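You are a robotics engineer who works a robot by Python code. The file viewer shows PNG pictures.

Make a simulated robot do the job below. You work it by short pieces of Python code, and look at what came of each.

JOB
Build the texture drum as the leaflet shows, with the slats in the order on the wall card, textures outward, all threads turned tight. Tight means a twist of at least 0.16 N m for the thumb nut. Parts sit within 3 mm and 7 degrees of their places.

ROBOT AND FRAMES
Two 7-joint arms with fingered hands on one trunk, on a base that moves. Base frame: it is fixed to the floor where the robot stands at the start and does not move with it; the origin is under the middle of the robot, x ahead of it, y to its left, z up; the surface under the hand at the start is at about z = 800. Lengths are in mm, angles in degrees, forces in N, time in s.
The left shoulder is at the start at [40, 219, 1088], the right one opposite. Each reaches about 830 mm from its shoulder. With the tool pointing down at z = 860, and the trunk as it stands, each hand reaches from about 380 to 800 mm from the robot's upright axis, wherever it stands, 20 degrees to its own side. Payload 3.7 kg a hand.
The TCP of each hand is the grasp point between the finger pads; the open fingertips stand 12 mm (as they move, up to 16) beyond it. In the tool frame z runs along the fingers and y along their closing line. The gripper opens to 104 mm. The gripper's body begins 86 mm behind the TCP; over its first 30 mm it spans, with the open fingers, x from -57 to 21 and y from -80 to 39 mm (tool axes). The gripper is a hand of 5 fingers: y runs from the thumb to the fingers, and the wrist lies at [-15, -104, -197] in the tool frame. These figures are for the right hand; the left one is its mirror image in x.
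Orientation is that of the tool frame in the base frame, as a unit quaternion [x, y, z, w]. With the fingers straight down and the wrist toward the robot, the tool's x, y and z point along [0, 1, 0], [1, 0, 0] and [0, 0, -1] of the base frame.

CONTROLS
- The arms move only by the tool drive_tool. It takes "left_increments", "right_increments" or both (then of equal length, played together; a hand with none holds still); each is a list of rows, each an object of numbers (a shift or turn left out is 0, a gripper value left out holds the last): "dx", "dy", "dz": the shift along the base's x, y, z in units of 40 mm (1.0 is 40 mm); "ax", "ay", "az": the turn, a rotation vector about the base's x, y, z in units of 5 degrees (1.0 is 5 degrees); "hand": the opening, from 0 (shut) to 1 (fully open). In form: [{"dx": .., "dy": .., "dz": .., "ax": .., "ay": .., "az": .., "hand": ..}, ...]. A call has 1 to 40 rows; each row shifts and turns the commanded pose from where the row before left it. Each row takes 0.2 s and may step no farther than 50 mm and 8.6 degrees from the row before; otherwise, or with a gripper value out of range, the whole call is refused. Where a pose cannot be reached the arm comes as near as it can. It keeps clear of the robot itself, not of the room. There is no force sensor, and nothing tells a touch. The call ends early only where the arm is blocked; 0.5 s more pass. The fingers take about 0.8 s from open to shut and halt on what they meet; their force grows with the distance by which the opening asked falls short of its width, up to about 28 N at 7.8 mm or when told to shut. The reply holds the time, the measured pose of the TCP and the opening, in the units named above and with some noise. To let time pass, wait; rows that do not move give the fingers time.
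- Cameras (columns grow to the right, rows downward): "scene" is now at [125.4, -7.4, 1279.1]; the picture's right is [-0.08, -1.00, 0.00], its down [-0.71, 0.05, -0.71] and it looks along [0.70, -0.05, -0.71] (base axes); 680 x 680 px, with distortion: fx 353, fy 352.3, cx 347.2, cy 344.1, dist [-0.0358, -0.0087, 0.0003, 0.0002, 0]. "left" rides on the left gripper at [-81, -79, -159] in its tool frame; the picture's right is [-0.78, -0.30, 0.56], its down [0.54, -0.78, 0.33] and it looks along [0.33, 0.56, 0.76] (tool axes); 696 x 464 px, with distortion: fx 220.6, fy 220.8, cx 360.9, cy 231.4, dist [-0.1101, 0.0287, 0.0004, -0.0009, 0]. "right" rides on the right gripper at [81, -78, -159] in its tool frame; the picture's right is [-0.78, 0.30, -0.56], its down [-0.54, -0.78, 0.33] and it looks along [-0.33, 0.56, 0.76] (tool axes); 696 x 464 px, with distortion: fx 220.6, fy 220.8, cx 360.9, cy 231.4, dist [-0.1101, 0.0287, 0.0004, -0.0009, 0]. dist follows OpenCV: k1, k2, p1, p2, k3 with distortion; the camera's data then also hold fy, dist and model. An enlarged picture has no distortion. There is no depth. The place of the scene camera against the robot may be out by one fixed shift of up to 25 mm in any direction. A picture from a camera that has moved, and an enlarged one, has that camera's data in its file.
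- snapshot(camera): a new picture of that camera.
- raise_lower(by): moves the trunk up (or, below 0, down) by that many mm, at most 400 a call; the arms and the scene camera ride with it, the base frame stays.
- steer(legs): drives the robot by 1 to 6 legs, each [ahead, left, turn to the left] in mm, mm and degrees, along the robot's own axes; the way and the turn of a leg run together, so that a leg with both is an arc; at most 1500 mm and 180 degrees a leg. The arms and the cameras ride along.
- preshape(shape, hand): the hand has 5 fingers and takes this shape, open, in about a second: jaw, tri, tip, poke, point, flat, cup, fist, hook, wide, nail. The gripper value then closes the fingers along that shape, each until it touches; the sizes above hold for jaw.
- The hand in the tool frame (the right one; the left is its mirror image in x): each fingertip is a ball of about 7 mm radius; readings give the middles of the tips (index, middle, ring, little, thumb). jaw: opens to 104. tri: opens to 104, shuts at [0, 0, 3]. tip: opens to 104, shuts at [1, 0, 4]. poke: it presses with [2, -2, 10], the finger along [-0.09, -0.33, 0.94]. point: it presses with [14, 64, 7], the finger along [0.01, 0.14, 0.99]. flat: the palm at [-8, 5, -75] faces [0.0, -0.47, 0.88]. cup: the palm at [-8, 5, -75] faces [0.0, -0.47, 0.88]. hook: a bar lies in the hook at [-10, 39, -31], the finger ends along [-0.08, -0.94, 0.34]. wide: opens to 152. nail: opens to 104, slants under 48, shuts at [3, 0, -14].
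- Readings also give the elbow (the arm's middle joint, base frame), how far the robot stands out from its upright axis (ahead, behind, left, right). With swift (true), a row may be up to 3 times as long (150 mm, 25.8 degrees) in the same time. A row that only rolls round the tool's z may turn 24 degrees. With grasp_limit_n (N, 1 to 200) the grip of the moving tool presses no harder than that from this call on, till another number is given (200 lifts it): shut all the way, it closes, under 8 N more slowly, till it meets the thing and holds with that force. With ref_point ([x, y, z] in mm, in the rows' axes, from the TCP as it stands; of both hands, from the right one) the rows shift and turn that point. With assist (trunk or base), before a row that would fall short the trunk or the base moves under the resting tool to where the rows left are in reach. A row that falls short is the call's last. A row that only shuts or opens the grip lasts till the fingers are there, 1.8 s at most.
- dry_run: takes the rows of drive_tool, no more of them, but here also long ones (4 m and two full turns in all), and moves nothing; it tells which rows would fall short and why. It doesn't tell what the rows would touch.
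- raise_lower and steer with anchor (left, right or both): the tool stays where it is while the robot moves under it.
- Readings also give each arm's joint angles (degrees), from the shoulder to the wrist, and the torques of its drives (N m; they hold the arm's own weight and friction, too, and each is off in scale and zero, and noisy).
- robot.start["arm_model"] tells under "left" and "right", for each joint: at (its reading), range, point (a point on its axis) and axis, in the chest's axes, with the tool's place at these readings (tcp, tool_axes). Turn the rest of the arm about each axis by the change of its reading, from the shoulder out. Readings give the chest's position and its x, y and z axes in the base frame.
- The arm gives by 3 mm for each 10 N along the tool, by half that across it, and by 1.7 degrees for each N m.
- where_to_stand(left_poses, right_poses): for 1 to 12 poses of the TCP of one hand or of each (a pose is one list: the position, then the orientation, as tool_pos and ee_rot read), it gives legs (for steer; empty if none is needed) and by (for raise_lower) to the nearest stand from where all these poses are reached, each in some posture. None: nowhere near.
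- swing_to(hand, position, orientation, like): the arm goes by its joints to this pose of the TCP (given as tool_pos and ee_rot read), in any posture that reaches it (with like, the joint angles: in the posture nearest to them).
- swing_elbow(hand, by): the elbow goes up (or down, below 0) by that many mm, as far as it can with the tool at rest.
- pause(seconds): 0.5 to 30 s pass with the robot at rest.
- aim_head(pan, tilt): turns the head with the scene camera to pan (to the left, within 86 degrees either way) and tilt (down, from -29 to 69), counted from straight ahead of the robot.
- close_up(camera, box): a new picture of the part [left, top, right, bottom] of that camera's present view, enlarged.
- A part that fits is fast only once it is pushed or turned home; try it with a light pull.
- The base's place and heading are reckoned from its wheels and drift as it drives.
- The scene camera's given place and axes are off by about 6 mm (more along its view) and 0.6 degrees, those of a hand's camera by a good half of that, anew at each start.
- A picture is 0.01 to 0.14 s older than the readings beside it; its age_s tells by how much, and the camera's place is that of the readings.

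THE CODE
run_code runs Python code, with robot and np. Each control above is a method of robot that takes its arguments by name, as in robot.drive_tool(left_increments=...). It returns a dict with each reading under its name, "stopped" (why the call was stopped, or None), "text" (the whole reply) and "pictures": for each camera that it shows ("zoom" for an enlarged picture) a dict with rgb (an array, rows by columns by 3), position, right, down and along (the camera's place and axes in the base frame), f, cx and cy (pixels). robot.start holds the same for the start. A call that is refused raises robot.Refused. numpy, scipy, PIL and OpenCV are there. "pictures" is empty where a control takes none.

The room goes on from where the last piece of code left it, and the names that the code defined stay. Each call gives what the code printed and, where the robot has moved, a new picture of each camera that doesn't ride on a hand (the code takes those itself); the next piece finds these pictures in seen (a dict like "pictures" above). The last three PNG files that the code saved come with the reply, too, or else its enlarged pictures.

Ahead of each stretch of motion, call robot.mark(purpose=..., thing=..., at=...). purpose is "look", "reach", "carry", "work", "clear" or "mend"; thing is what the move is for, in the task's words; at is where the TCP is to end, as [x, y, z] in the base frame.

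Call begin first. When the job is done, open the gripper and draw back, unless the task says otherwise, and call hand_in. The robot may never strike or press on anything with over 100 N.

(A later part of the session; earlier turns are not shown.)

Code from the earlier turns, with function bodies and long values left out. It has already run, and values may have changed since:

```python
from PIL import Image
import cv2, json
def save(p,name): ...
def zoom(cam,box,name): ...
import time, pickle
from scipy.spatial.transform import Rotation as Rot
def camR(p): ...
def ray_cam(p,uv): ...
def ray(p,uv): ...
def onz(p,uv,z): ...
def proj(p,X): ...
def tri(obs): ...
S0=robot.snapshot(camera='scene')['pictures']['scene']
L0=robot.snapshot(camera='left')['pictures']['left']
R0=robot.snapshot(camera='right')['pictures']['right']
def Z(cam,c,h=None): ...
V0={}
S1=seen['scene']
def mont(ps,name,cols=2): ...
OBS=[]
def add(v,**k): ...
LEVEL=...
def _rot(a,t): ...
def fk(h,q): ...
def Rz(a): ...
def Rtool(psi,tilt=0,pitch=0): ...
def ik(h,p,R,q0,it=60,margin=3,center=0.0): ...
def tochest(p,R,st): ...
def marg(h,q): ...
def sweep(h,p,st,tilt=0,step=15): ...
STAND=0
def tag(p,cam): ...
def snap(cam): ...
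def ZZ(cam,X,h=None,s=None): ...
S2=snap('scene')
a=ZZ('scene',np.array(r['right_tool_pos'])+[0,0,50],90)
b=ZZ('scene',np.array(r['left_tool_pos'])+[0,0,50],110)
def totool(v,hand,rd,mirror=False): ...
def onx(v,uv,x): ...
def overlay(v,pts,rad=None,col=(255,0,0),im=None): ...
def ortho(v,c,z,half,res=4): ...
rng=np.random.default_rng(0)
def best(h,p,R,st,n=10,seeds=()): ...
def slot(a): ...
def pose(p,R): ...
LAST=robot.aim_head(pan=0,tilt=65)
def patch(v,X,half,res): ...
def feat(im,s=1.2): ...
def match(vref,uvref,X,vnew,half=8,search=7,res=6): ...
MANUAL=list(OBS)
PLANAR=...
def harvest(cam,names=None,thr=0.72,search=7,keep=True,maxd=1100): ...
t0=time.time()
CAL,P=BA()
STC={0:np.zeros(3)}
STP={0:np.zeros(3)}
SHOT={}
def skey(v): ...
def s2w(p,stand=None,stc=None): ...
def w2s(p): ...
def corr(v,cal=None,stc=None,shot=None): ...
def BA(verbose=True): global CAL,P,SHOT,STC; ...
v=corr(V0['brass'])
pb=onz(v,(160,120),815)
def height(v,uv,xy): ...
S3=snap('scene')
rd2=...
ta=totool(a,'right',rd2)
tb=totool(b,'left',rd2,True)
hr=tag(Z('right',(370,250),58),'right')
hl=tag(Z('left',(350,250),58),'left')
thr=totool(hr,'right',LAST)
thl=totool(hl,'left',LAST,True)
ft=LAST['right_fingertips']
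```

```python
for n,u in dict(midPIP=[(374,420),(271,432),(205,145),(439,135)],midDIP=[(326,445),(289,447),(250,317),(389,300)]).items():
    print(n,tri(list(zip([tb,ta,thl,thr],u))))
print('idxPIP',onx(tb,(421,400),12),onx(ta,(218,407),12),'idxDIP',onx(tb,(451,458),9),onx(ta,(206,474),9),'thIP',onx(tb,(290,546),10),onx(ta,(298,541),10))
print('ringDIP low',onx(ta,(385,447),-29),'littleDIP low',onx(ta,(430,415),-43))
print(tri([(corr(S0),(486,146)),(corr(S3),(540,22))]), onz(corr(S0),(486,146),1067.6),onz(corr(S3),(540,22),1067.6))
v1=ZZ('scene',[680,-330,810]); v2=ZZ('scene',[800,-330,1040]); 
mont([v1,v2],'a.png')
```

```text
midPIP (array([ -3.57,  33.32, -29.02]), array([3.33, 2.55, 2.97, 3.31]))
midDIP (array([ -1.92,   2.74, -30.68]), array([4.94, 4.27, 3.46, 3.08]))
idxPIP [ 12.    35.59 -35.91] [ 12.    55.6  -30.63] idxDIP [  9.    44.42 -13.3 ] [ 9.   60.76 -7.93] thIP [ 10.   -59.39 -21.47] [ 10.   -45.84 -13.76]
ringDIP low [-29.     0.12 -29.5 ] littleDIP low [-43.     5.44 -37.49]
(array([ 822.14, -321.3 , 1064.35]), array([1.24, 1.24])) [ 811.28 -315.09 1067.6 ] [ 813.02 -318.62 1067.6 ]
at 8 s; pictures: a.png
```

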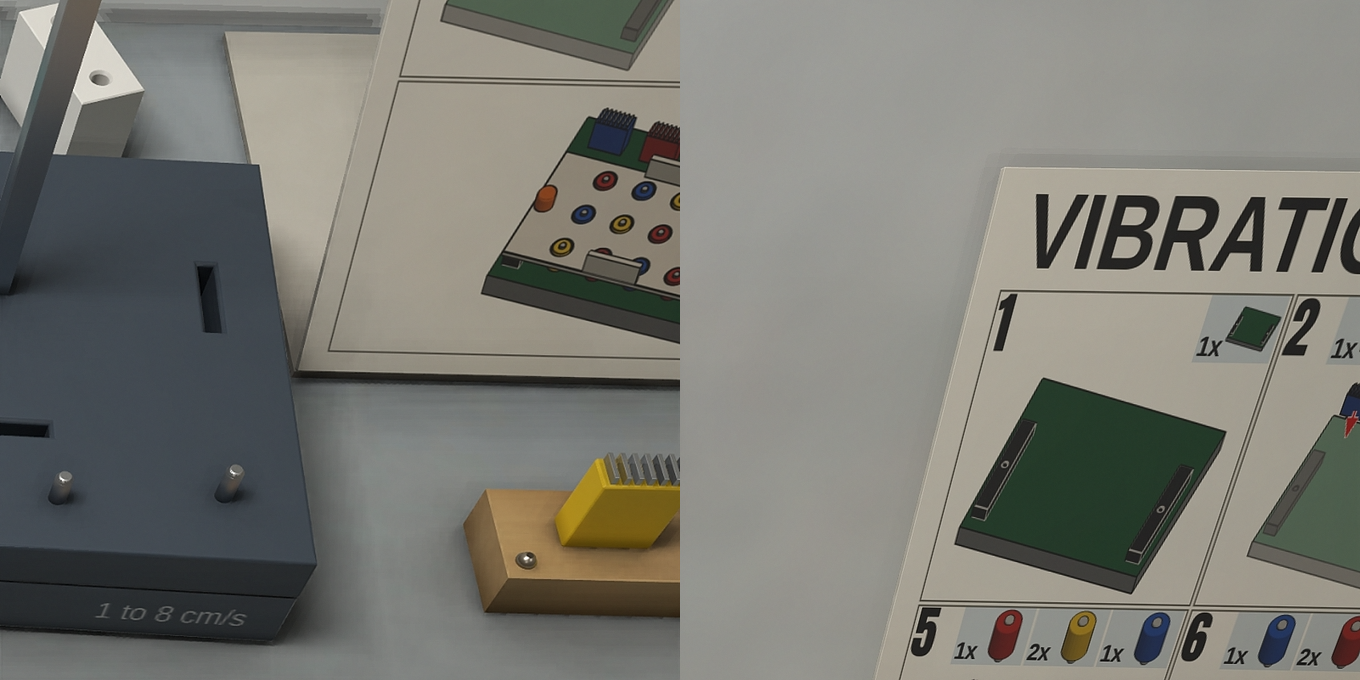

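```python
def box(c,half,R=np.eye(3)): return (np.array(c,float),np.array(half,float),np.array(R,float))
def boxz(x,y,hx,hy,z0,z1,yaw=0): return box((x,y,(z0+z1)/2),(hx,hy,(z1-z0)/2),Rz(yaw))
def panel(bl,br,tl):
    bl,br,tl=map(lambda a:np.array(a,float),(bl,br,tl)); u=br-bl; lu=np.linalg.norm(u); u/=lu; w=tl-bl; w-=u*(w@u); lw=np.linalg.norm(w); w/=lw
    return box(bl+u*lu/2+w*lw/2,(lu/2,lw/2,3),np.array([u,w,np.cross(u,w)]).T)
OB=dict(table=boxz(592,0,290,1200,760,801,-2.5),wall=boxz(985,0,100,1500,0,2000,-2.5),
 vib=panel((681,-310,801),(663,-746,801),(813,-316,1068)),leaf=panel((657,177,801),(672,607,801),(788,168,1068)),
 base=boxz(654,-196.4,95,100,801,838,-4.4),shaft=boxz(678.6,-198,5,5,838,973,-4.4),
 plugrack=boxz(587,-490,22,125,801,816,-2),plugs=boxz(585,-490,7,102,801,851,-2),
 motorrack=boxz(397,-300,68,90,801,816,-2),motors=boxz(397,-298,54,73,801,837,-2),
 teal2=boxz(485,-451,29,15,801,821,5),teal1=boxz(816,-130,29,15,801,821,-33),blk2=boxz(460,-156,15,29,801,827,11),blk1=boxz(819,-48,29,15,801,827,17),
 w2=boxz(653,-31,29,15,801,817,29),w3=boxz(812.4,-249.4,28,13,801,832,17.4),spacer=boxz(823,-193.4,11,11,801,837),
 rig=boxz(483,69,110,125,801,813,-1.7),postsR=boxz(480,-32,22,5,801,909,-1.7),postsL=boxz(486,167,22,5,801,909,-1.7),
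 guards=boxz(573,330,5,85,801,900,-2),slatsF=boxz(382,339,7,80,801,884,-1.4),slatsB=boxz(438,337,7,80,801,884,-1.4),tray=boxz(420,545,70,75,801,835,0))
def hand_spheres(h,w):
    y=w/2+7; k=min(w/104,1)
    def seg(a,b,r,n=3): return [(*(np.array(a)+(np.array(b)-np.array(a))*t),r) for t in np.linspace(0,1,n)]
    pip=(4,29+13*k,-36); dip=(2,y+9-14*k,-12); ip=(2,-y-6+8*k,-20); mcp=(5,-36-14*k,-54)
    S=[(0,y,2,7),(0,-y,2,7)]+seg(dip,pip,8.5)+seg(pip,(10,15,-80),10,4)+seg(ip,mcp,10,4)+seg((5,-38-12*k,-65),(3,-45,-100),16)
    S+=seg((-11,33,-29),(-10,6,-27),8)+seg((-10,6,-27),(-9,-3,-47),7.5)+seg((-28,29,-35),(-27,2,-37),8)+seg((-45,23,-45),(-41,0,-45),8)
    S+=seg((-11,33,-29),(-10,15,-80),9)+seg((-28,29,-35),(-28,12,-82),9)+seg((-45,23,-45),(-46,3,-88),9)
    for x in (5,-18,-42): S+=seg((x,8,-90),(x*0.7-5,-45,-128),17)
    S+=seg((-15,-62,-140),(-15,-104,-197),42)+[(81,-78,-159,25),(45,-85,-170,20)]
    S=np.array(S,float)
    if h=='left': S[:,0]*=-1
    return S
def clear(h,p,R,w,q=None,st=None,skip=(),tips=True):
    S=hand_spheres(h,w)
    if not tips: S=S[2:]
    X=S[:,:3]@R.T+p; r=S[:,3]
    if q is not None:
        pts=fk(h,q)[2]; pts=(pts+[2,2,0])@Rz(st[2]).T+[st[0],st[1],st[3]]
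        A=np.array([pts[i]+(pts[j]-pts[i])*t for i,j in ((3,5),(5,6)) for t in np.linspace(0,1,6)]); X=np.vstack([X,A]); r=np.r_[r,np.full(len(A),50)]
    out=[]
    for n,(c,hf,Rb) in OB.items():
        if n in skip: continue
        d=np.abs((X-c)@Rb)-hf; d=np.linalg.norm(np.maximum(d,0),axis=1)+np.minimum(d.max(1),0)-r
        out.append((round(float(d.min()),1),n,int(d.argmin())))
    return sorted(out)[:4]
st=(185,-190,-3,1197)
def test(h,n,p,psi,t,w,st,skip=(),pitch=0):
    R=Rtool(psi,t,pitch); o=best(h,p,R,st,5)
    print(n,psi,t,'margin',round(o[0][0]) if o else None,o[0][1].round() if o else '',clear(h,np.array(p,float),R,w,o[0][1] if o else None,st,skip,False))
for psi in (60,75,90,105): test('right','brass',(499,-362,806),psi,26,50,st)
for psi in (-40,5,20,35,50): test('right','shaft',(678.6,-198,843),psi,26,40,st)
for psi in (0,30,60): test('right','disc2',(370,-460,824),psi,26,40,st)
for psi in (-30,0,30): test('right','spacer',(823,-193,829),psi,20,34,st,('spacer',))
for psi in (17,107,-73): test('right','block',(812,-249,825),psi,0,36 if psi!=17 else 66,st,('w3',))
```

```text
brass 60 26 margin 24 [ 51.  61. -83. 106. -72.  44. 148.] [(3.5, 'plugrack', 32), (3.9, 'plugs', 41), (8.2, 'table', 0), (17.7, 'motorrack', 7)]
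brass 75 26 margin 43 [ 30.  49. -51.  99.  97. -72. -40.] [(5.9, 'plugs', 41), (6.3, 'plugrack', 32), (8.2, 'table', 0), (26.5, 'motorrack', 7)]
brass 90 26 margin 35 [ 40.  45. -60.  93. -79.  80. 130.] [(8.2, 'table', 0), (10.7, 'plugrack', 25), (20.0, 'plugs', 42), (27.5, 'teal2', 8)]
brass 105 26 margin 30 [ 49.  41. -71.  88. 104. -85. -61.] [(8.2, 'table', 0), (18.3, 'plugrack', 25), (20.9, 'motorrack', 0), (26.3, 'base', 32)]
shaft -40 26 margin 24 [ 35.  10. -62. 100.  -5. -91. 106.] [(7.6, 'shaft', 16), (8.2, 'base', 0), (45.2, 'table', 0), (60.2, 'vib', 32)]
shaft 5 26 margin 45 [ 39.  24. -57.  99.  30. -59.  61.] [(7.2, 'shaft', 16), (8.2, 'base', 0), (32.5, 'vib', 41), (45.2, 'table', 0)]
shaft 20 26 margin 39 [  69.   31.  -95.   93. -125.   33. -119.] [(6.6, 'shaft', 16), (8.2, 'base', 0), (29.5, 'vib', 41), (45.2, 'table', 0)]
shaft 35 26 margin 35 [ 34.  12. -34.  84.  54. -70.   3.] [(6.8, 'shaft', 16), (8.2, 'base', 0), (27.1, 'vib', 42), (45.2, 'table', 0)]
shaft 50 26 margin None  [(7.6, 'shaft', 16), (8.2, 'base', 0), (16.2, 'vib', 44), (45.2, 'table', 0)]
disc2 0 26 margin 6 [-42.   1.  39. 138.  63. -78. -19.] [(26.2, 'table', 0), (49.5, 'teal2', 0), (67.3, 'motorrack', 0), (83.7, 'motors', 0)]
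disc2 30 26 margin 15 [-27. 103. -39. 129.  39.  10.  44.] [(26.2, 'table', 0), (40.1, 'teal2', 29), (52.3, 'motorrack', 0), (68.1, 'motors', 0)]
disc2 60 26 margin 23 [-31.  53.  11. 121.  94. -77. -43.] [(24.6, 'teal2', 32), (26.2, 'table', 0), (41.0, 'motorrack', 0), (55.9, 'motors', 0)]
spacer -30 20 margin 26 [  78.    3. -109.   59. -136.   54.  -64.] [(-18.2, 'shaft', 57), (11.3, 'w3', 29), (17.9, 'wall', 3), (31.5, 'table', 0)]
spacer 0 20 margin 33 [  71.   10.  -94.   57. -125.   37. -113.] [(3.6, 'vib', 59), (9.8, 'wall', 3), (13.6, 'w3', 21), (31.5, 'table', 0)]
spacer 30 20 margin 22 [ 61.  -1. -48.  31.  69. -51. -14.] [(-45.9, 'vib', 56), (-8.1, 'wall', 41), (16.4, 'w3', 22), (25.7, 'teal1', 0)]
block 17 0 margin 36 [  79.   13. -107.   61. -119.   39. -132.] [(-17.0, 'vib', 60), (6.7, 'shaft', 47), (16.3, 'wall', 32), (18.6, 'base', 7)]
block 107 0 margin None  [(-28.9, 'wall', 46), (-16.6, 'vib', 47), (10.6, 'spacer', 26), (27.5, 'table', 0)]
block -73 0 margin None  [(-13.3, 'wall', 47), (9.8, 'spacer', 7), (27.5, 'table', 0), (34.8, 'base', 25)]
at 8 s; pictures: none, as the robot has not moved
```

```python
robot.mark(purpose='reach',thing='brass washer',at=[499,-362,806])
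LAST=robot.steer(legs=[[185,-190,0]]); print(LAST['text'])
def newstand():
    global STAND
    old=STAND; x,y,hd=LAST['robot x, y, heading']; p=np.array([x,y,0.]); w=s2w(p,old)
    STAND=max(STC)+1; STP[STAND]=p; STC[STAND]=np.r_[(w-p)[:2],STC[old][2]]
newstand()
g=harvest('scene',search=16)
BA()
save(snap('right'),'a.png')
```

```text
t: 10.8
left_tool_pos: [637.4, 36.7, 1244.7]
left_ee_rot: [0.707, 0.708, -0.001, -0.001]
left_width: 104.0
left_shape: tip
left_fingertips: [[0.1, 58.3, 2.1], [9.3, -3.1, -46.8], [25.3, -6.8, -55.7], [36.4, -7.9, -62.5], [-0.1, -59.6, 1.5]]
left_joint angles: [101.5, 49.7, -53.2, 109.6, 79.6, -110.7, 52.8]
left_joint torques: [10.96, -0.89, 5.4, -2.03, -0.35, 0.74, 0.0]
left_elbow: [443.2, 257.0, 1249.7]
right_tool_pos: [755.8, -365.6, 1248.3]
right_ee_rot: [0.707, 0.708, -0.002, -0.001]
right_width: 103.9
right_shape: nail
right_fingertips: [[0.4, 58.3, 2.0], [-9.3, -3.4, -46.7], [-24.9, -8.3, -55.4], [-35.5, -8.2, -62.3], [0.3, -60.3, 2.3]]
right_joint angles: [106.9, 33.4, -67.5, 82.4, -108.2, 98.3, -135.8]
right_joint torques: [16.62, -0.49, 4.78, 1.04, -0.32, -0.55, 0.14]
right_elbow: [492.9, -569.4, 1287.0]
trunk travel left (down, up): [-435.0, 36.0]
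robot x, y, heading: [194.7, -193.2, -0.0]
stands out: [632.0, 318.0, 528.0, 456.0]
chest position: [195.8, -192.3, 1198.0]
chest axes: [[1.0, -0.0002, -0.0032], [0.0002, 1.0, 0.0001], [0.0032, -0.0001, 1.0]]
head pan, tilt: [0.0, 65.0]
scene 32 median shift [ 2.49 -3.7 ] spread [0.27 0.26]
BA rms 0.56 shot rms [0.09 0.19 0.18 0.03 0.03 0.02] tip [ 678.62 -198.17  972.91] sd [2.03 1.8  2.32]
{'scene': array([  4.45,   2.9 ,  -1.19,   0.03,  -0.23,   0.08,  -4.94,   6.54, -14.73]), 'left': array([ 2.33, -0.64,  0.31,  0.07, -0.19,  0.2 ]), 'right': array([-0.52, -1.74, -3.84,  0.05,  0.25,  0.13])} [-1.54  3.53  0.04] sd [1.54 1.52 1.97 0.09 0.09 0.11 1.55 1.51 1.98 0.1  0.09 0.1 ]
at 11 s; pictures: scene, a.png
```

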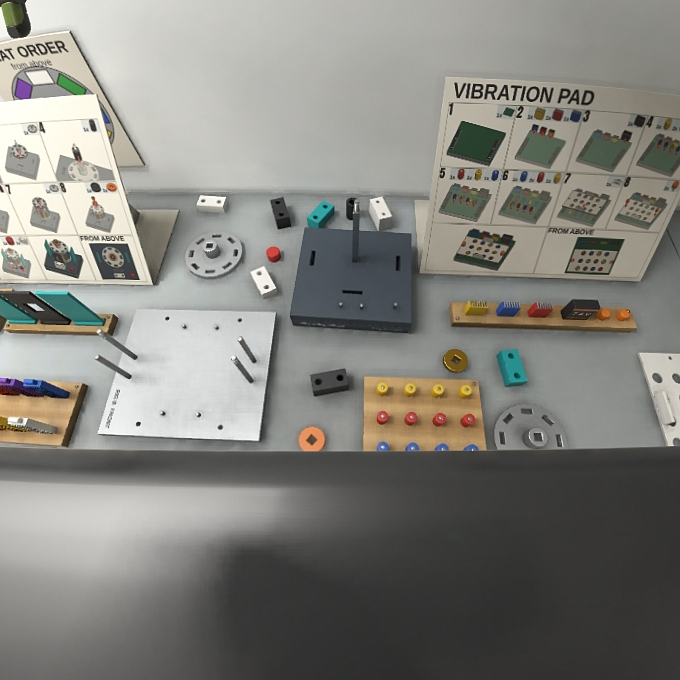

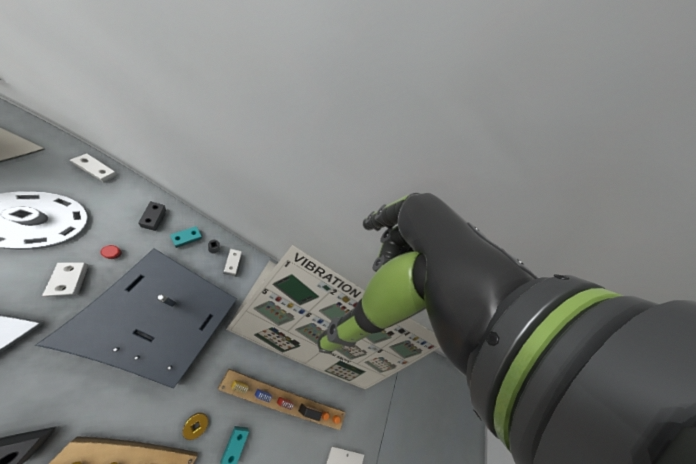

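```python
harvest('left'); harvest('right'); BA()
l=snap('left')
card=ZZ('left',[893,255,980],95)
vsp=ZZ('right',[820,-215,830]); vsh=ZZ('right',[660,-198,838]); vpins=ZZ('right',[590,-215,838]); vred=ZZ('left',[716,0,818])
mont([card,vsp,vsh,vred],'a.png')
```

```text
left 23 median shift [ 1.17 -1.26] spread [0.4  0.18]
right 11 median shift [ 2.03 -1.05] spread [0.23 0.19]
BA rms 0.56 shot rms [0.11 0.2  0.2  0.02 0.03 0.04] tip [ 679.25 -198.31  972.99] sd [1.97 1.77 2.31]
{'scene': array([  4.54,   2.66,  -1.75,   0.06,  -0.22,   0.1 ,  -4.38,   6.71, -15.34]), 'left': array([ 2.44, -0.5 ,  0.46,  0.14, -0.24,  0.22]), 'right': array([-0.39, -1.88, -3.99,  0.08,  0.26,  0.14])} [-2.28  3.88  0.05] sd [1.54 1.51 1.96 0.09 0.09 0.1  1.54 1.5  1.97 0.09 0.08 0.1 ]
at 11 s; pictures: a.png
```

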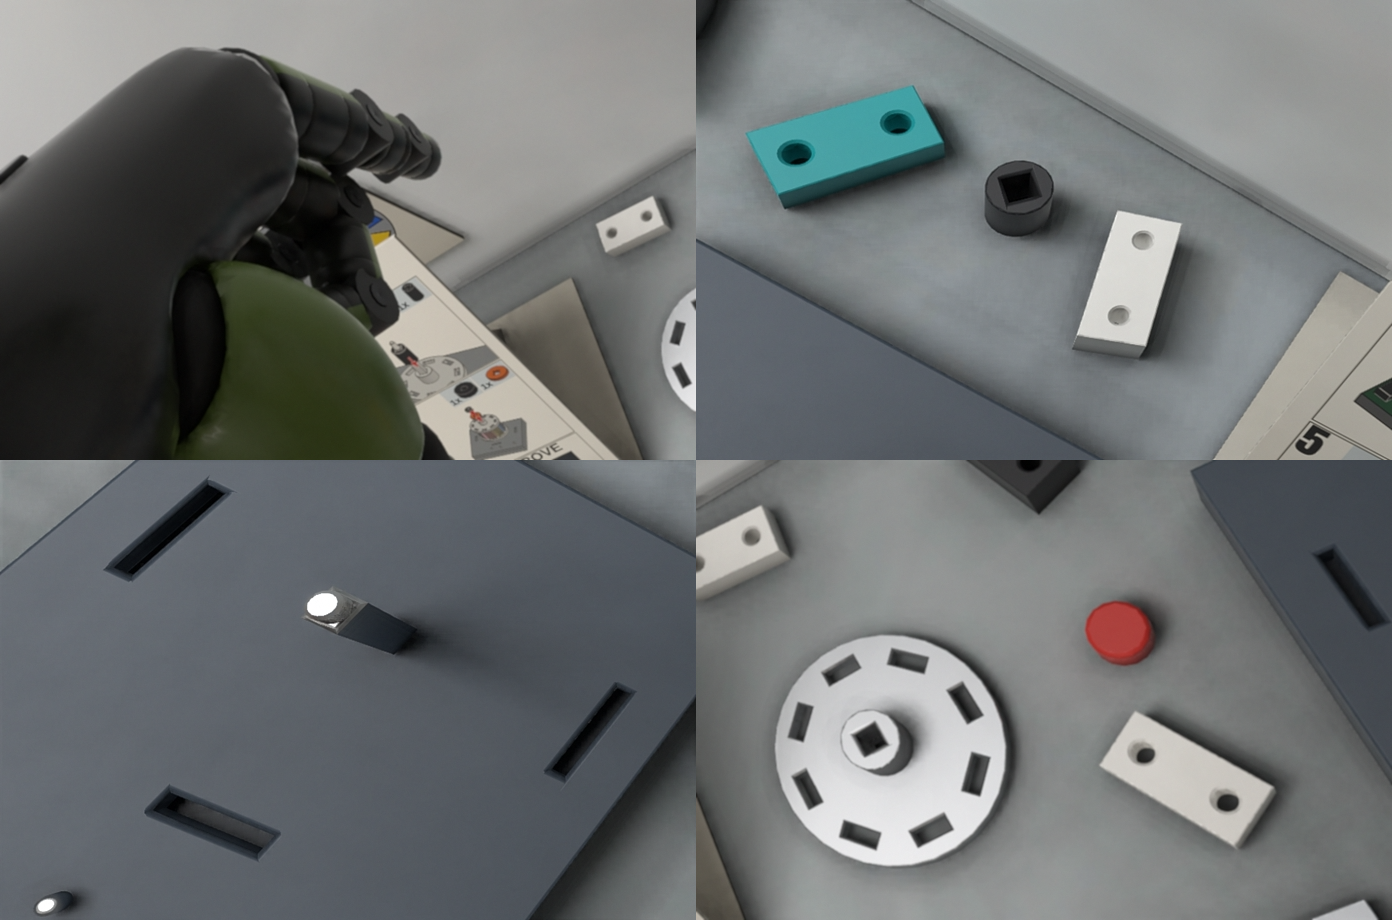

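```python
from scipy.spatial.transform import Slerp
def rd(h):  # measured pose in world
    return s2w(LAST[h+'_tool_pos']), Rz(STC[STAND][2])@Rot.from_quat(LAST[h+'_ee_rot']).as_matrix()
def stnow():
    x,y,hd=LAST['robot x, y, heading']; w=s2w([x,y,0]); return (w[0],w[1],hd+STC[STAND][2],LAST['chest position'][2])
CMD={}   # commanded pose in the robot's reckoned frame
def sync(h): CMD[h]=[np.array(LAST[h+'_tool_pos'],float),Rot.from_quat(LAST[h+'_ee_rot']).as_matrix()]
sync('left'); sync('right'); HAND=dict(left=1.0,right=1.0)
def cmd(h): return s2w(CMD[h][0]),Rz(STC[STAND][2])@CMD[h][1]
def plan(h,wps,step=40,astep=8.0):
    """wps: list of dict(p=,R=,w=,step=,n=) in world; returns rows and poses"""
    p0,R0=CMD[h]; g0=HAND[h]; rows=[]; poses=[]
    for wp in wps:
        p1=w2s(wp['p']) if wp.get('p') is not None else p0; R1=Rz(-STC[STAND][2])@wp['R'] if wp.get('R') is not None else R0
        g1=g0 if wp.get('w') is None else wp['w']/104
        rv=Rot.from_matrix(R1@R0.T).as_rotvec(degrees=True)
        n=max(wp.get('n',1),int(np.ceil(max(np.linalg.norm(p1-p0)/wp.get('step',step),np.linalg.norm(rv)/wp.get('astep',astep))-1e-9)))
        for i in range(n):
            d=(p1-p0)/n/40; a=rv/n/5
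            row=dict(dx=float(d[0]),dy=float(d[1]),dz=float(d[2]),ax=float(a[0]),ay=float(a[1]),az=float(a[2]))
            g=g0+(g1-g0)*(i+1)/n
            if g1!=g0: row['hand']=float(min(1,max(0,g)))
            rows.append(row); poses.append((p0+(p1-p0)*(i+1)/n,Rot.from_rotvec(rv*(i+1)/n,degrees=True).as_matrix()@R0,g))
        p0,R0,g0=p1,R1,g1
    return rows,poses
def check(h,wps,skip=(),dry=True,wmin=0,**k):
    rows,poses=plan(h,wps,**k); q=np.array(LAST[h+'_joint angles']); st=stnow(); worst={}
    for i,(p,R,g) in enumerate(poses):
        pw=s2w(p); pc,Rc=tochest(pw,R,st); q,e,el=ik(h,pc,Rc,q,30,center=0.1)
        for d,n,j in clear(h,pw,R,max(g*104,wmin),q,st,skip,False):
            if n not in worst or d<worst[n][0]: worst[n]=(d,i,j)
    print(len(rows),'rows; q',q.round(),'err',round(e,1),sorted([(v,n) for n,v in worst.items()])[:5])
    if dry: print(robot.dry_run(**{h+'_increments':rows[:40]})['text'])
def ang(R):
    y=R[:,1]; psi=np.degrees(np.arctan2(y[1],y[0])); M=Rtool(psi).T@R; e=Rot.from_matrix(M).as_euler('XYZ',degrees=True); return np.array([psi,e[1],e[0]])
def report(h):
    p,R=rd(h); pc,Rc=cmd(h)
    print(h,'at',p,'psi,tilt,pitch',ang(R),'off cmd',p-pc,Rot.from_matrix(R@Rc.T).as_rotvec(degrees=True),'w',LAST[h+'_width'],'tips',LAST[h+'_fingertips'][0],LAST[h+'_fingertips'][4],'q',LAST[h+'_joint angles'],'z',LAST['chest position'][2])
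def go(h,wps,limit=None,quiet=False,**k):
    global LAST
    rows,poses=plan(h,wps,**k)
    for i in range(0,len(rows),40):
        kw={h+'_increments':rows[i:i+40]}
        if limit is not None: kw['grasp_limit_n']=limit
        LAST=robot.drive_tool(**kw); j=min(i+40,len(rows))-1
        CMD[h]=[poses[j][0],poses[j][1]]; HAND[h]=poses[j][2]
        if LAST['stopped']:
            print('STOPPED',LAST['stopped']); print(LAST['text']); sync(h); report(h); return False
    if not quiet: report(h)
    return True
def mark(purpose,thing,at): robot.mark(purpose=purpose,thing=thing,at=[float(x) for x in w2s(at)])
Rb=Rtool(88,26)
wps=[dict(p=[600,-362,1080],R=Rtool(45,13),w=75),dict(p=[P['brass'][0],P['brass'][1],870],R=Rb,w=52)]
check('right',wps)
```

```text
12 rows; q [ -13.   47.    4.  118.  -93.  100. -169.] err 362.9 [((46.0, 11, 25), 'plugs'), ((60.4, 11, 29), 'base'), ((61.9, 11, 0), 'motors'), ((67.1, 11, 7), 'teal2'), ((81.1, 0, 0), 'wall')]
right hand would fall short: row 7, 8, 9, 10, 11, 12 (row 7: joint 7 at its end (1 is at the shoulder); short by 8.0 mm and 3.0 degrees; another posture of the arm reaches the last pose; with assist the robot looks for a place from which the rows are in reach)
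right fingertips at the last pose, as now bent (base frame): [[502.0, -309.0, 870.0], [529.0, -371.0, 910.0], [547.0, -376.0, 910.0], [560.0, -377.0, 911.0], [498.0, -427.0, 869.0]]
at 11 s; pictures: scene
```

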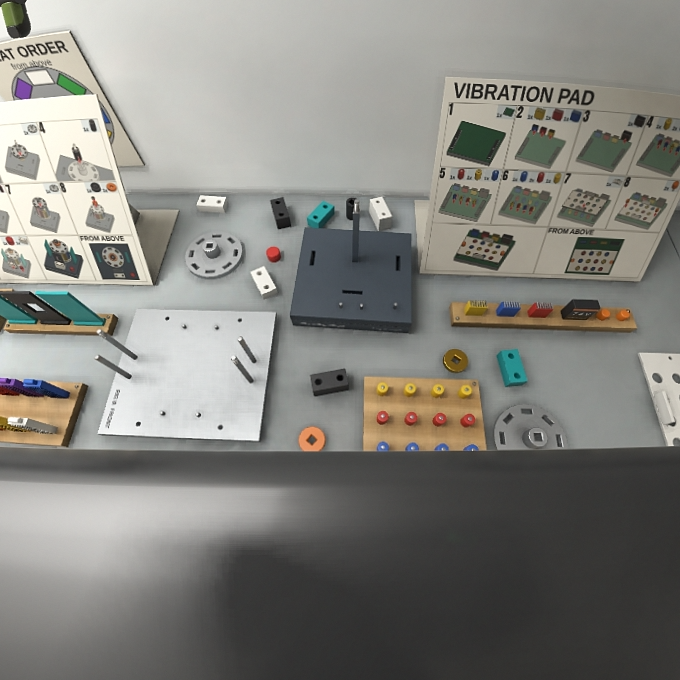

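```python
def fkw(h,q,st=None):
    st=st or stnow(); p,R,pts,_=fk(h,q); Q=Rz(st[2]); return Q@(p+[2,2,0])+[st[0],st[1],st[3]],Q@R
def ikw(h,p,R,q0,st=None,center=0.2):
    st=st or stnow(); pc,Rc=tochest(p,R,st); q,e,el=ik(h,pc,Rc,q0,80,center=center); return q,e
def simswing(h,qa,qb,w=104,skip=()):
    worst={}; st=stnow(); pa=fkw(h,qa)[0]; pb=fkw(h,qb)[0]; dev=0; tr=[]
    for t in np.linspace(0,1,25):
        q=qa+(qb-qa)*t; p,R=fkw(h,q); u=(pb-pa)/np.linalg.norm(pb-pa); s=np.clip((p-pa)@u,0,np.linalg.norm(pb-pa)); dev=max(dev,np.linalg.norm(p-pa-u*s)); tr.append(p)
        for d,n,j in clear(h,p,R,w,q,st,skip):
            if n not in worst or d<worst[n][0]: worst[n]=(d,round(float(t),2),j)
    print('dev',round(dev),sorted([(v,n) for n,v in worst.items()])[:4],np.array(tr)[::6].round().tolist())
q0=np.array(LAST['right_joint angles']); print(fkw('right',q0)[0],rd('right')[0])
pb=np.array([499,-362,900.])
qb,e=ikw('right',pb,Rb,[40,45,-60,93,101,-80,-50]); print(qb,e); simswing('right',q0,qb)
for pm,Rm in [((600,-362,1120),Rtool(0,13)),((560,-362,1050),Rtool(10,20)),((530,-362,980),Rtool(10,26))]:
    qa,e=ikw('right',np.array(pm,float),Rm,q0); print(pm,qa,e); simswing('right',qa,qb)
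```

```text
[ 752.35 -361.14 1251.78] [ 753.66 -361.26 1248.3 ]
[ 45.37  56.79 -57.58 108.41 109.22 -79.18 -38.4 ] 2.7434953452214023e-13
dev 200 [((-11.3, 0.75, 9), 'vib'), ((-2.6, 0.62, 0), 'wall'), ((39.5, 0.96, 1), 'plugs'), ((45.1, 0.96, 0), 'base')] [[752.0, -361.0, 1252.0], [680.0, -187.0, 1290.0], [795.0, -276.0, 1344.0], [824.0, -372.0, 1043.0], [499.0, -362.0, 900.0]]
(600, -362, 1120) [  98.27   63.46  -73.65  131.97 -102.13   81.49 -105.83] 1.3098012642855087e-13
dev 224 [((14.1, 0.75, 0), 'vib'), ((37.1, 0.92, 1), 'plugs'), ((46.2, 0.96, 0), 'base'), ((69.5, 0.96, 1), 'teal2')] [[600.0, -362.0, 1120.0], [527.0, -211.0, 1220.0], [702.0, -275.0, 1283.0], [754.0, -370.0, 1018.0], [499.0, -362.0, 900.0]]
(560, -362, 1050) [  74.27   76.07  -64.86  140.09 -105.92   63.36 -116.18] 1.0789041248810191e-13
dev 232 [((10.0, 0.71, 0), 'vib'), ((29.5, 0.92, 1), 'plugs'), ((42.8, 0.92, 0), 'base'), ((63.9, 0.96, 1), 'teal2')] [[560.0, -362.0, 1050.0], [541.0, -242.0, 1187.0], [716.0, -328.0, 1216.0], [730.0, -403.0, 976.0], [499.0, -362.0, 900.0]]
(530, -362, 980) [  55.94   83.12  -67.42  141.   -116.63   44.36 -117.08] 11.072523442910406
dev 242 [((-3.4, 0.67, 0), 'vib'), ((22.2, 0.92, 1), 'plugs'), ((40.4, 0.92, 0), 'base'), ((42.8, 0.88, 0), 'plugrack')] [[538.0, -365.0, 978.0], [575.0, -275.0, 1120.0], [730.0, -377.0, 1125.0], [706.0, -435.0, 926.0], [499.0, -362.0, 900.0]]
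at 11 s; pictures: none, as the robot has not moved
```

```python
def swingscore(h,qa,qb,w=104,skip=(),n=13):
    st=stnow(); m=1e9; tr=[]
    for t in np.linspace(0,1,n):
        q=qa+(qb-qa)*t; p,R=fkw(h,q); tr.append(p); m=min(m,clear(h,p,R,w,q,st,skip)[0][0])
    tr=np.array(tr); return m,np.linalg.norm(np.diff(tr,axis=0),axis=1).sum()
res=[]; t0=time.time(); pn,Rn=rd('right')
for i in range(260):
    pa=np.array([rng.uniform(500,680),rng.uniform(-480,-300),rng.uniform(940,1080)]); ps,ti,pi=rng.uniform(-10,40),rng.uniform(0,45),rng.uniform(-45,10)
    Ra=Rtool(ps,ti,pi); q=q0.copy(); ok=True
    sl=Slerp([0,1],Rot.from_matrix([Rn,Ra]))
    for t in (.33,.66,1):
        pc,Rc=tochest(pn+(pa-pn)*t,sl(t).as_matrix(),stnow()); q,e,el=ik('right',pc,Rc,q,15)
    if e>1 or marg('right',q)<8: continue
    pb2=pa+(pb-pa)*0.3; Rb2=Slerp([0,1],Rot.from_matrix([Ra,Rb]))(0.3).as_matrix()
    qq=q.copy(); qq[4]+=180; qq[5]*=-1; qq[6]+=180
    pc,Rc=tochest(pb2,Rb2,stnow()); q2,e,el=ik('right',pc,Rc,qq,25)
    if e>1 or q2[5]>0: continue
    m,L=swingscore('right',q,q2)
    res.append((L+np.linalg.norm(pa-pn)+np.linalg.norm(pb2-pb)+2*np.degrees(Rot.from_matrix(Ra@Rn.T).magnitude()+Rot.from_matrix(Rb2@Rb.T).magnitude()),m,L,pa,(ps,ti,pi),q,q2))
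res=[r for r in res if r[1]>60]; res.sort(key=lambda r:r[0])
for r in res[:6]: print(round(r[0]),r[1],round(r[2]),r[3].round(),np.round(r[4]),r[5].round(),r[6].round())
print(time.time()-t0)
```

```text
1012 80.0 368 [ 614. -450.  988.] [ -6.  34. -13.] [  54.   92.  -74.  135. -153.   29.  -79.] [ 46.  90. -66. 125. 100. -21.  11.]
1046 68.6 467 [ 652. -330. 1008.] [ 18.  20. -25.] [  56.   68.  -68.  133. -153.   44. -102.] [ 71.  74. -85. 126.  77. -26.  24.]
1057 74.1 463 [ 576. -369. 1018.] [ 29.  36. -27.] [  48.   91.  -69.  135. -129.    6. -117.] [ 47.  84. -65. 125. 127. -27. -25.]
1060 62.7 455 [ 591. -327. 1021.] [ 36.  39. -32.] [  43.   81.  -63.  132. -124.    6. -123.] [ 58.  79. -76. 122. 133. -26. -29.]
1101 70.1 539 [ 651. -411. 1061.] [ 25.  15. -27.] [  61.   84.  -64.  129. -119.   27. -135.] [ 62.  82. -68. 123. 106. -33.  -9.]
1105 73.3 522 [ 601. -356. 1078.] [ 30.  40. -27.] [  51.   86.  -58.  132.  -88.   17. -145.] [ 48.  81. -57. 122. 126. -35. -15.]
7.400724172592163
at 11 s; pictures: none, as the robot has not moved
```

```python
wps=[dict(p=[600,-430,1000],R=Rtool(3,34,-14),w=52)]
check('right',wps)
mark('reach','brass washer',[499,-362,806])
go('right',wps)
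harvest('right'); BA()
qa=np.array(LAST['right_joint angles']); pa,Ra=rd('right')
for f_ in (0.0,0.3,0.6,1.0):
    pb2=pa+(pb-pa)*f_; Rb2=Slerp([0,1],Rot.from_matrix([Ra,Rb]))(f_).as_matrix()
    qq=qa.copy(); qq[4]+=180; qq[5]*=-1; qq[6]+=180
    q2,e=ikw('right',pb2,Rb2,qq,center=0); print(f_,q2.round(),round(e,1),swingscore('right',qa,q2,52)); simswing('right',qa,q2,52)
save(snap('right'),'a.png')
```

```text
8 rows; q [  67.   93.  -84.  135. -138.   24.  -97.] err 0.0 [((74.4, 0, 0), 'wall'), ((104.2, 3, 0), 'vib'), ((150.2, 7, 7), 'plugs'), ((184.3, 7, 7), 'plugrack'), ((185.3, 7, 7), 'teal2')]
every row is in reach
right fingertips at the last pose, as now bent (base frame): [[658.0, -439.0, 1011.0], [588.0, -468.0, 1033.0], [583.0, -486.0, 1030.0], [581.0, -499.0, 1029.0], [543.0, -429.0, 988.0]]
right at [ 598.82 -429.09 1004.5 ] psi,tilt,pitch [ -5.15  34.77 -11.65] off cmd [-1.18  0.91  4.5 ] [-0.04 -0.08 -0.22] w 52.1 tips [0.3, 32.8, -11.4] [0.9, -34.6, -11.4] q [54.7, 93.2, -71.1, 135.5, -137.3, 24.1, -96.0] z 1197.2
right 8 median shift [1.36 2.86] spread [1.06 0.49]
BA rms 0.55 shot rms [0.09 0.2  0.19 0.02 0.03 0.03] tip [ 677.97 -199.52  974.94] sd [1.71 1.33 1.21]
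{'scene': array([  4.56,   2.73,  -1.97,   0.08,  -0.2 ,   0.1 ,  -4.53,   5.37, -14.28]), 'left': array([ 3.25, -1.13, -1.38,  0.16, -0.23,  0.21]), 'right': array([ 0.89, -0.71, -5.05,  0.09,  0.3 ,  0.16])} [-2.62  4.25  0.03] sd [1.11 1.45 1.47 0.08 0.08 0.1  1.3  1.17 1.48 0.08 0.07 0.09]
0.0 [ 55.  93. -71. 136.  42. -24.  84.] 0.0 (121.4, np.float64(285.89133869560885))
dev 103 [((121.4, 0.92, 0), 'vib'), ((137.3, 0.96, 1), 'plugs'), ((172.2, 0.96, 1), 'plugrack'), ((176.6, 1.0, 1), 'teal2')] [[600.0, -428.0, 1006.0], [597.0, -378.0, 1075.0], [637.0, -416.0, 1098.0], [637.0, -446.0, 1045.0], [598.0, -429.0, 1005.0]]
0.3 [ 50.  89. -67. 126. 108. -25.   3.] 0.0 (89.8, np.float64(429.73298123126057))
dev 109 [((89.8, 0.75, 0), 'vib'), ((94.4, 0.92, 1), 'plugs'), ((129.3, 0.92, 1), 'plugrack'), ((134.3, 0.96, 1), 'teal2')] [[600.0, -428.0, 1006.0], [600.0, -377.0, 1075.0], [663.0, -437.0, 1094.0], [655.0, -477.0, 1002.0], [569.0, -409.0, 973.0]]
0.6 [ 52.  78. -68. 117. 120. -47. -26.] 0.0 (38.9, np.float64(618.0640687764884))
dev 145 [((38.9, 0.67, 0), 'vib'), ((53.2, 0.88, 1), 'plugs'), ((87.8, 0.92, 1), 'plugrack'), ((95.3, 0.96, 1), 'teal2')] [[600.0, -428.0, 1006.0], [620.0, -375.0, 1094.0], [707.0, -465.0, 1097.0], [678.0, -502.0, 955.0], [539.0, -389.0, 942.0]]
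1.0 [ 56.  60. -72. 108. 114. -73. -41.] 0.1 (-8.7, np.float64(777.6815999883961))
dev 175 [((-8.7, 0.67, 0), 'vib'), ((-0.3, 0.88, 0), 'plugs'), ((30.1, 0.88, 0), 'plugrack'), ((45.1, 0.88, 0), 'table')] [[600.0, -428.0, 1006.0], [638.0, -363.0, 1111.0], [746.0, -465.0, 1095.0], [696.0, -486.0, 906.0], [499.0, -362.0, 900.0]]
at 13 s; pictures: scene, a.png
```

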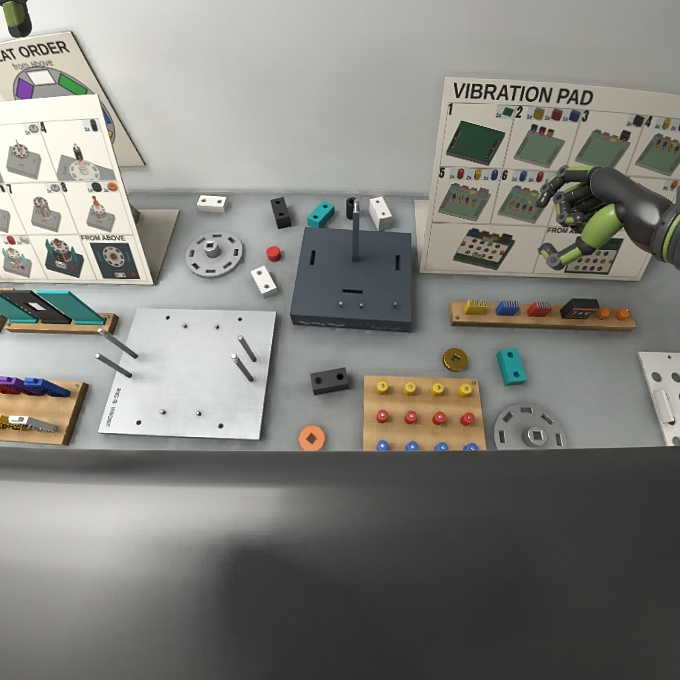

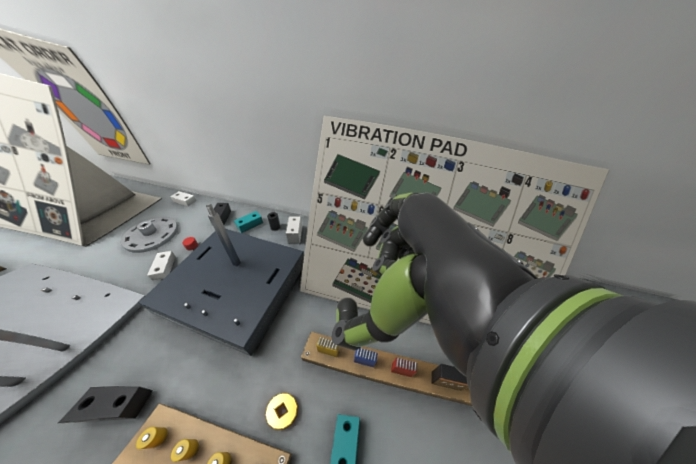

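```python
c1=tag(Z('right',(85,110),85),'right'); save(c1,'a.png')
vh=ZZ('scene',rd('right')[0]+[0,-30,30],60)
pR,RR=rd('right'); S_=hand_spheres('right',52)
im=overlay(corr(vh),np.array(LAST['right_fingertips'])@RR.T+pR,7); im=overlay(corr(vh),S_[19:31,:3]@RR.T+pR,8,(0,0,255),im)
Image.fromarray(im).save('b.png')
```

```text
at 13 s; pictures: a.png, b.png
```

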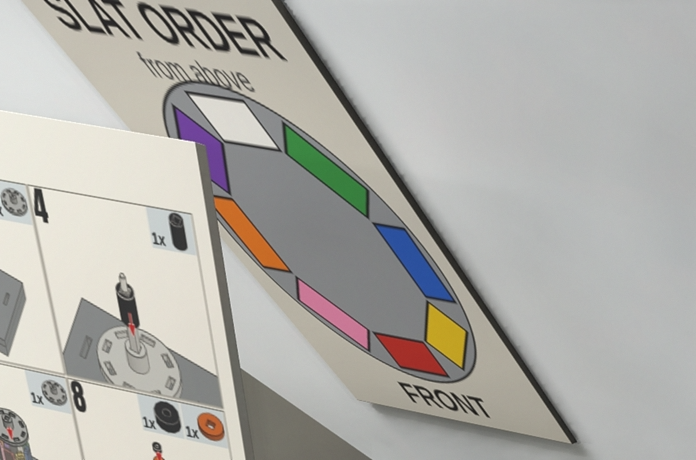

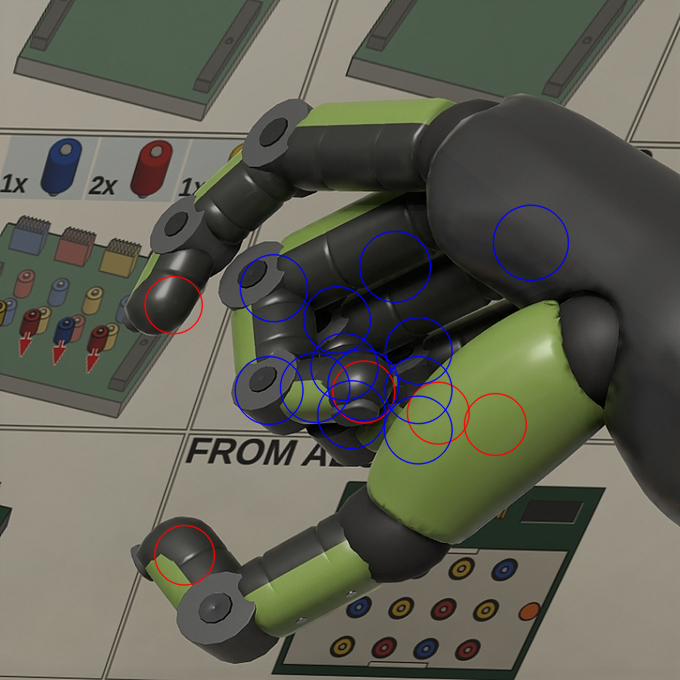

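```python
def swing(h,p,R,q):
    global LAST
    ps=w2s(p); Rs=Rz(-STC[STAND][2])@R
    LAST=robot.swing_to(hand=h,position=[float(x) for x in ps],orientation=[float(x) for x in Rot.from_matrix(Rs).as_quat()],like=[float(x) for x in q])
    CMD[h]=[ps,Rs]
    if LAST['stopped']: print('STOPPED',LAST['stopped']); sync(h)
    report(h)
def shape(h,s):
    global LAST
    LAST=robot.preshape(shape=s,hand=h); HAND[h]=1.0
mark('reach','brass washer',[499,-362,808])
shape('right','tip')
f_=0.3; pb2=pa+(pb-pa)*f_; Rb2=Slerp([0,1],Rot.from_matrix([Ra,Rb]))(f_).as_matrix()
q2,e=ikw('right',pb2,Rb2,qq,center=0)
swing('right',pb2,Rb2,q2)
wps=[dict(p=[P['brass'][0],P['brass'][1],865],R=Rb,w=52)]
check('right',wps)
```

```text
right at [ 568.6  -408.95  973.7 ] psi,tilt,pitch [ 23.31  30.15 -10.03] off cmd [ 0.01 -0.17  0.55] [ 0.01 -0.09  0.08] w 90.4 tips [0.1, 58.8, 1.8] [-0.1, -59.9, 0.2] q [47.4, 88.4, -64.2, 125.4, 107.8, -25.9, 2.4] z 1197.2
9 rows; q [ 41.  55. -57. 105. 106. -78. -42.] err 0.0 [((42.4, 8, 25), 'plugs'), ((57.6, 8, 29), 'base'), ((58.1, 8, 0), 'motors'), ((62.4, 8, 7), 'teal2'), ((73.9, 7, 32), 'plugrack')]
every row is in reach
right fingertips at the last pose, as now bent (base frame): [[503.0, -308.0, 863.0], [530.0, -372.0, 903.0], [549.0, -376.0, 905.0], [561.0, -377.0, 905.0], [499.0, -427.0, 864.0]]
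at 21 s; pictures: scene
```

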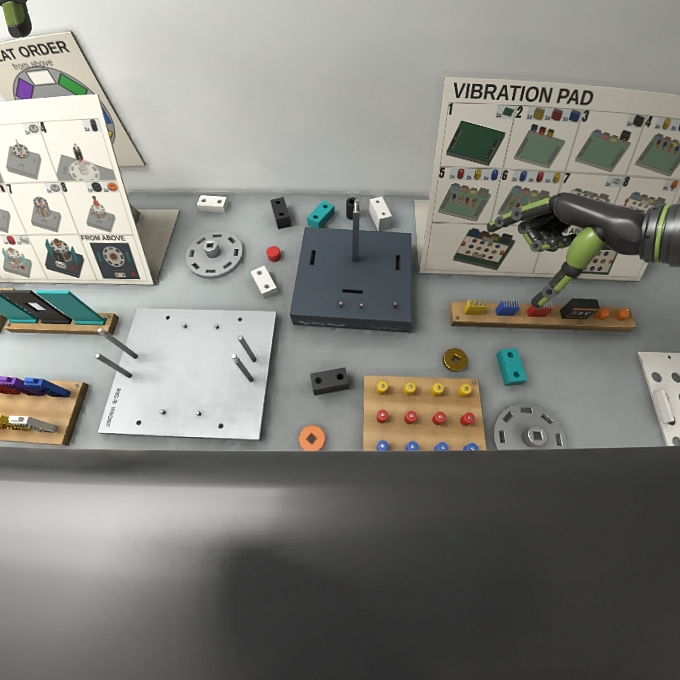

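```python
harvest('right')
go('right',wps)
harvest('right'); BA()
vr=ZZ('right',P['brass']); vs=ZZ('scene',P['brass']+[0,0,30],60)
pR,RR=rd('right'); ft=np.array(LAST['right_fingertips'])@RR.T+pR
print(P['brass'])
mont([overlay(corr(vs),ft,7),snap('right'),overlay(corr(vr),ft,7),ortho(vr,P['brass'],P['brass'][2],23,10)],'a.png')
```

```text
right 11 median shift [-0.76 -0.05] spread [0.46 0.24]
right at [ 500.47 -361.38  864.3 ] psi,tilt,pitch [88.   25.91 -0.12] off cmd [ 1.64  1.63 -0.7 ] [ 0.12 -0.1   0.  ] w 51.1 tips [0.2, 32.9, 4.3] [0.4, -34.2, 3.3] q [50.7, 57.4, -70.1, 104.9, 111.0, -71.9, -44.4] z 1198.8
right 4 median shift [ 0.33 -4.74] spread [0.29 0.23]
BA rms 0.55 shot rms [0.1  0.21 0.18 0.03 0.03 0.03] tip [ 680.53 -201.08  974.79] sd [0.83 0.8  1.08]
{'scene': array([  4.54,   2.85,  -1.84,   0.08,  -0.19,   0.1 ,  -3.02,   4.33, -13.68]), 'left': array([ 3.04, -3.22, -0.95,  0.17, -0.23,  0.21]), 'right': array([ 2.78, -2.04, -3.88,  0.07,  0.33,  0.15])} [-2.36  3.97  0.02] sd [0.98 0.79 0.94 0.08 0.08 0.08 0.54 0.7  0.81 0.06 0.07 0.08]
[ 501.04 -364.88  812.42]
at 28 s; pictures: scene, a.png
```

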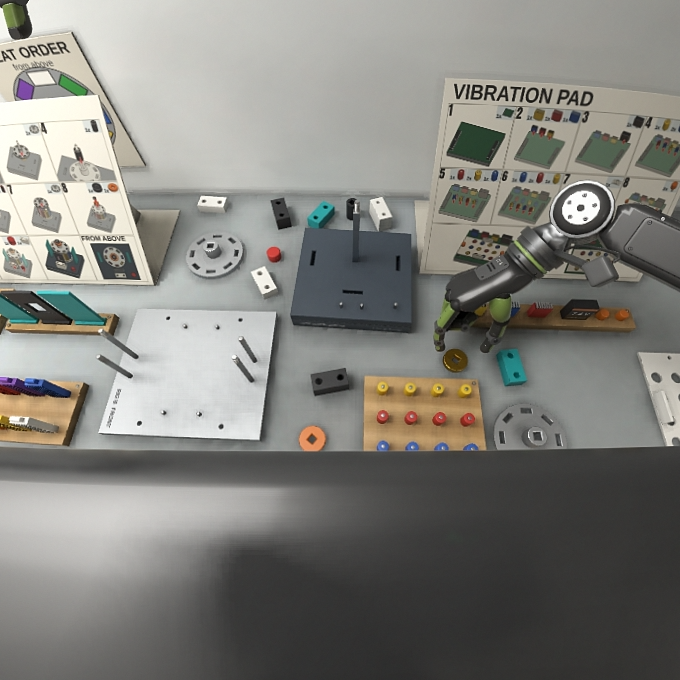

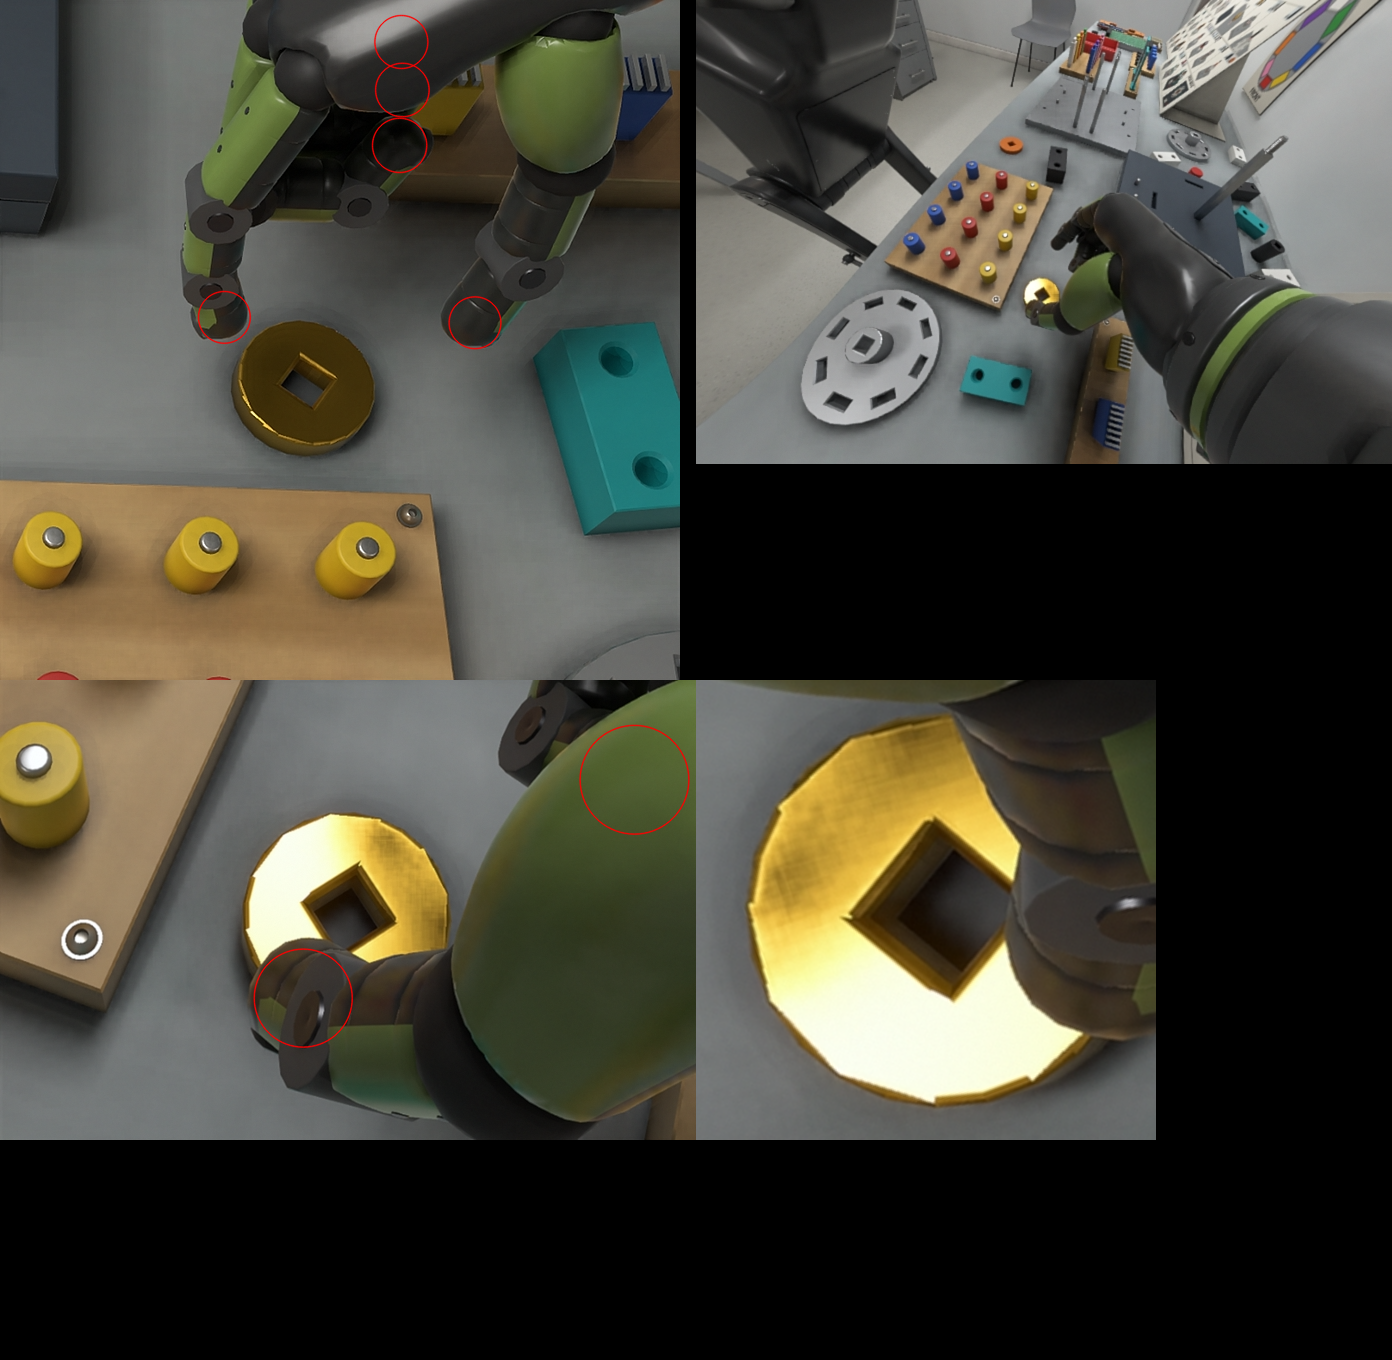

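```python
OBS[:]=[o for o in OBS if o[1]['_k']!=vr['_k']]
harvest('right',search=6); harvest('scene'); BA()
def pinch(h): f=np.array(LAST[h+'_fingertips']); return (f[0]+f[4])/2
def off(h): return rd(h)[0]-cmd(h)[0]
ZT=P['brass'][2]-10; print('brass',P['brass'],'table',ZT,P['hub2'][2]-30,P['orange'][2]-6,P['bFL'][2]-37)
tgt=np.array([P['brass'][0],P['brass'][1],ZT+8.0])
p=tgt-Rb@pinch('right')
mark('reach','brass washer',p)
go('right',[dict(p=p+[0,0,15]-off('right')*[1,1,0],step=25),dict(p=p-off('right')*[1,1,0],step=8)])
print('want',p)
vr=ZZ('right',P['brass']); vs=ZZ('scene',P['brass']+[0,0,10])
pR,RR=rd('right'); ft=np.array(LAST['right_fingertips'])@RR.T+pR; print(ft[[0,4]])
mont([overlay(corr(vs),ft,7),overlay(corr(vr),ft,7)],'a.png')
```

```text
right 5 median shift [-0.04 -0.02] spread [0.13 0.03]
scene 32 median shift [0.24 0.19] spread [0.21 0.1 ]
BA rms 0.54 shot rms [0.1  0.2  0.18 0.03 0.03 0.03] tip [ 680.53 -201.2   974.64] sd [0.81 0.77 1.07]
{'scene': array([  4.62,   2.89,  -1.75,   0.08,  -0.18,   0.11,  -3.17,   4.41, -13.59]), 'left': array([ 2.97, -3.17, -0.85,  0.18, -0.22,  0.22]), 'right': array([ 2.8 , -2.01, -3.84,  0.06,  0.34,  0.16])} [-2.41  3.85  0.02] sd [0.96 0.78 0.92 0.08 0.08 0.08 0.49 0.68 0.79 0.06 0.07 0.08]
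brass [ 500.95 -365.04  812.23] table 802.2315221650309 801.9953005948933 802.260658008083 802.7043172786597
right at [ 501.66 -364.93  812.9 ] psi,tilt,pitch [88.13 25.9  -0.04] off cmd [ 0.39  1.15 -0.62] [ 0.03 -0.1   0.14] w 51.1 tips [0.2, 32.9, 4.3] [0.4, -34.2, 3.3] q [46.1, 54.2, -71.5, 98.3, 108.6, -69.4, -50.5] z 1198.8
want [ 502.91 -364.45  813.52]
[[ 500.68 -331.98  809.14]
 [ 498.75 -399.06  810.08]]
at 29 s; pictures: scene, a.png
```

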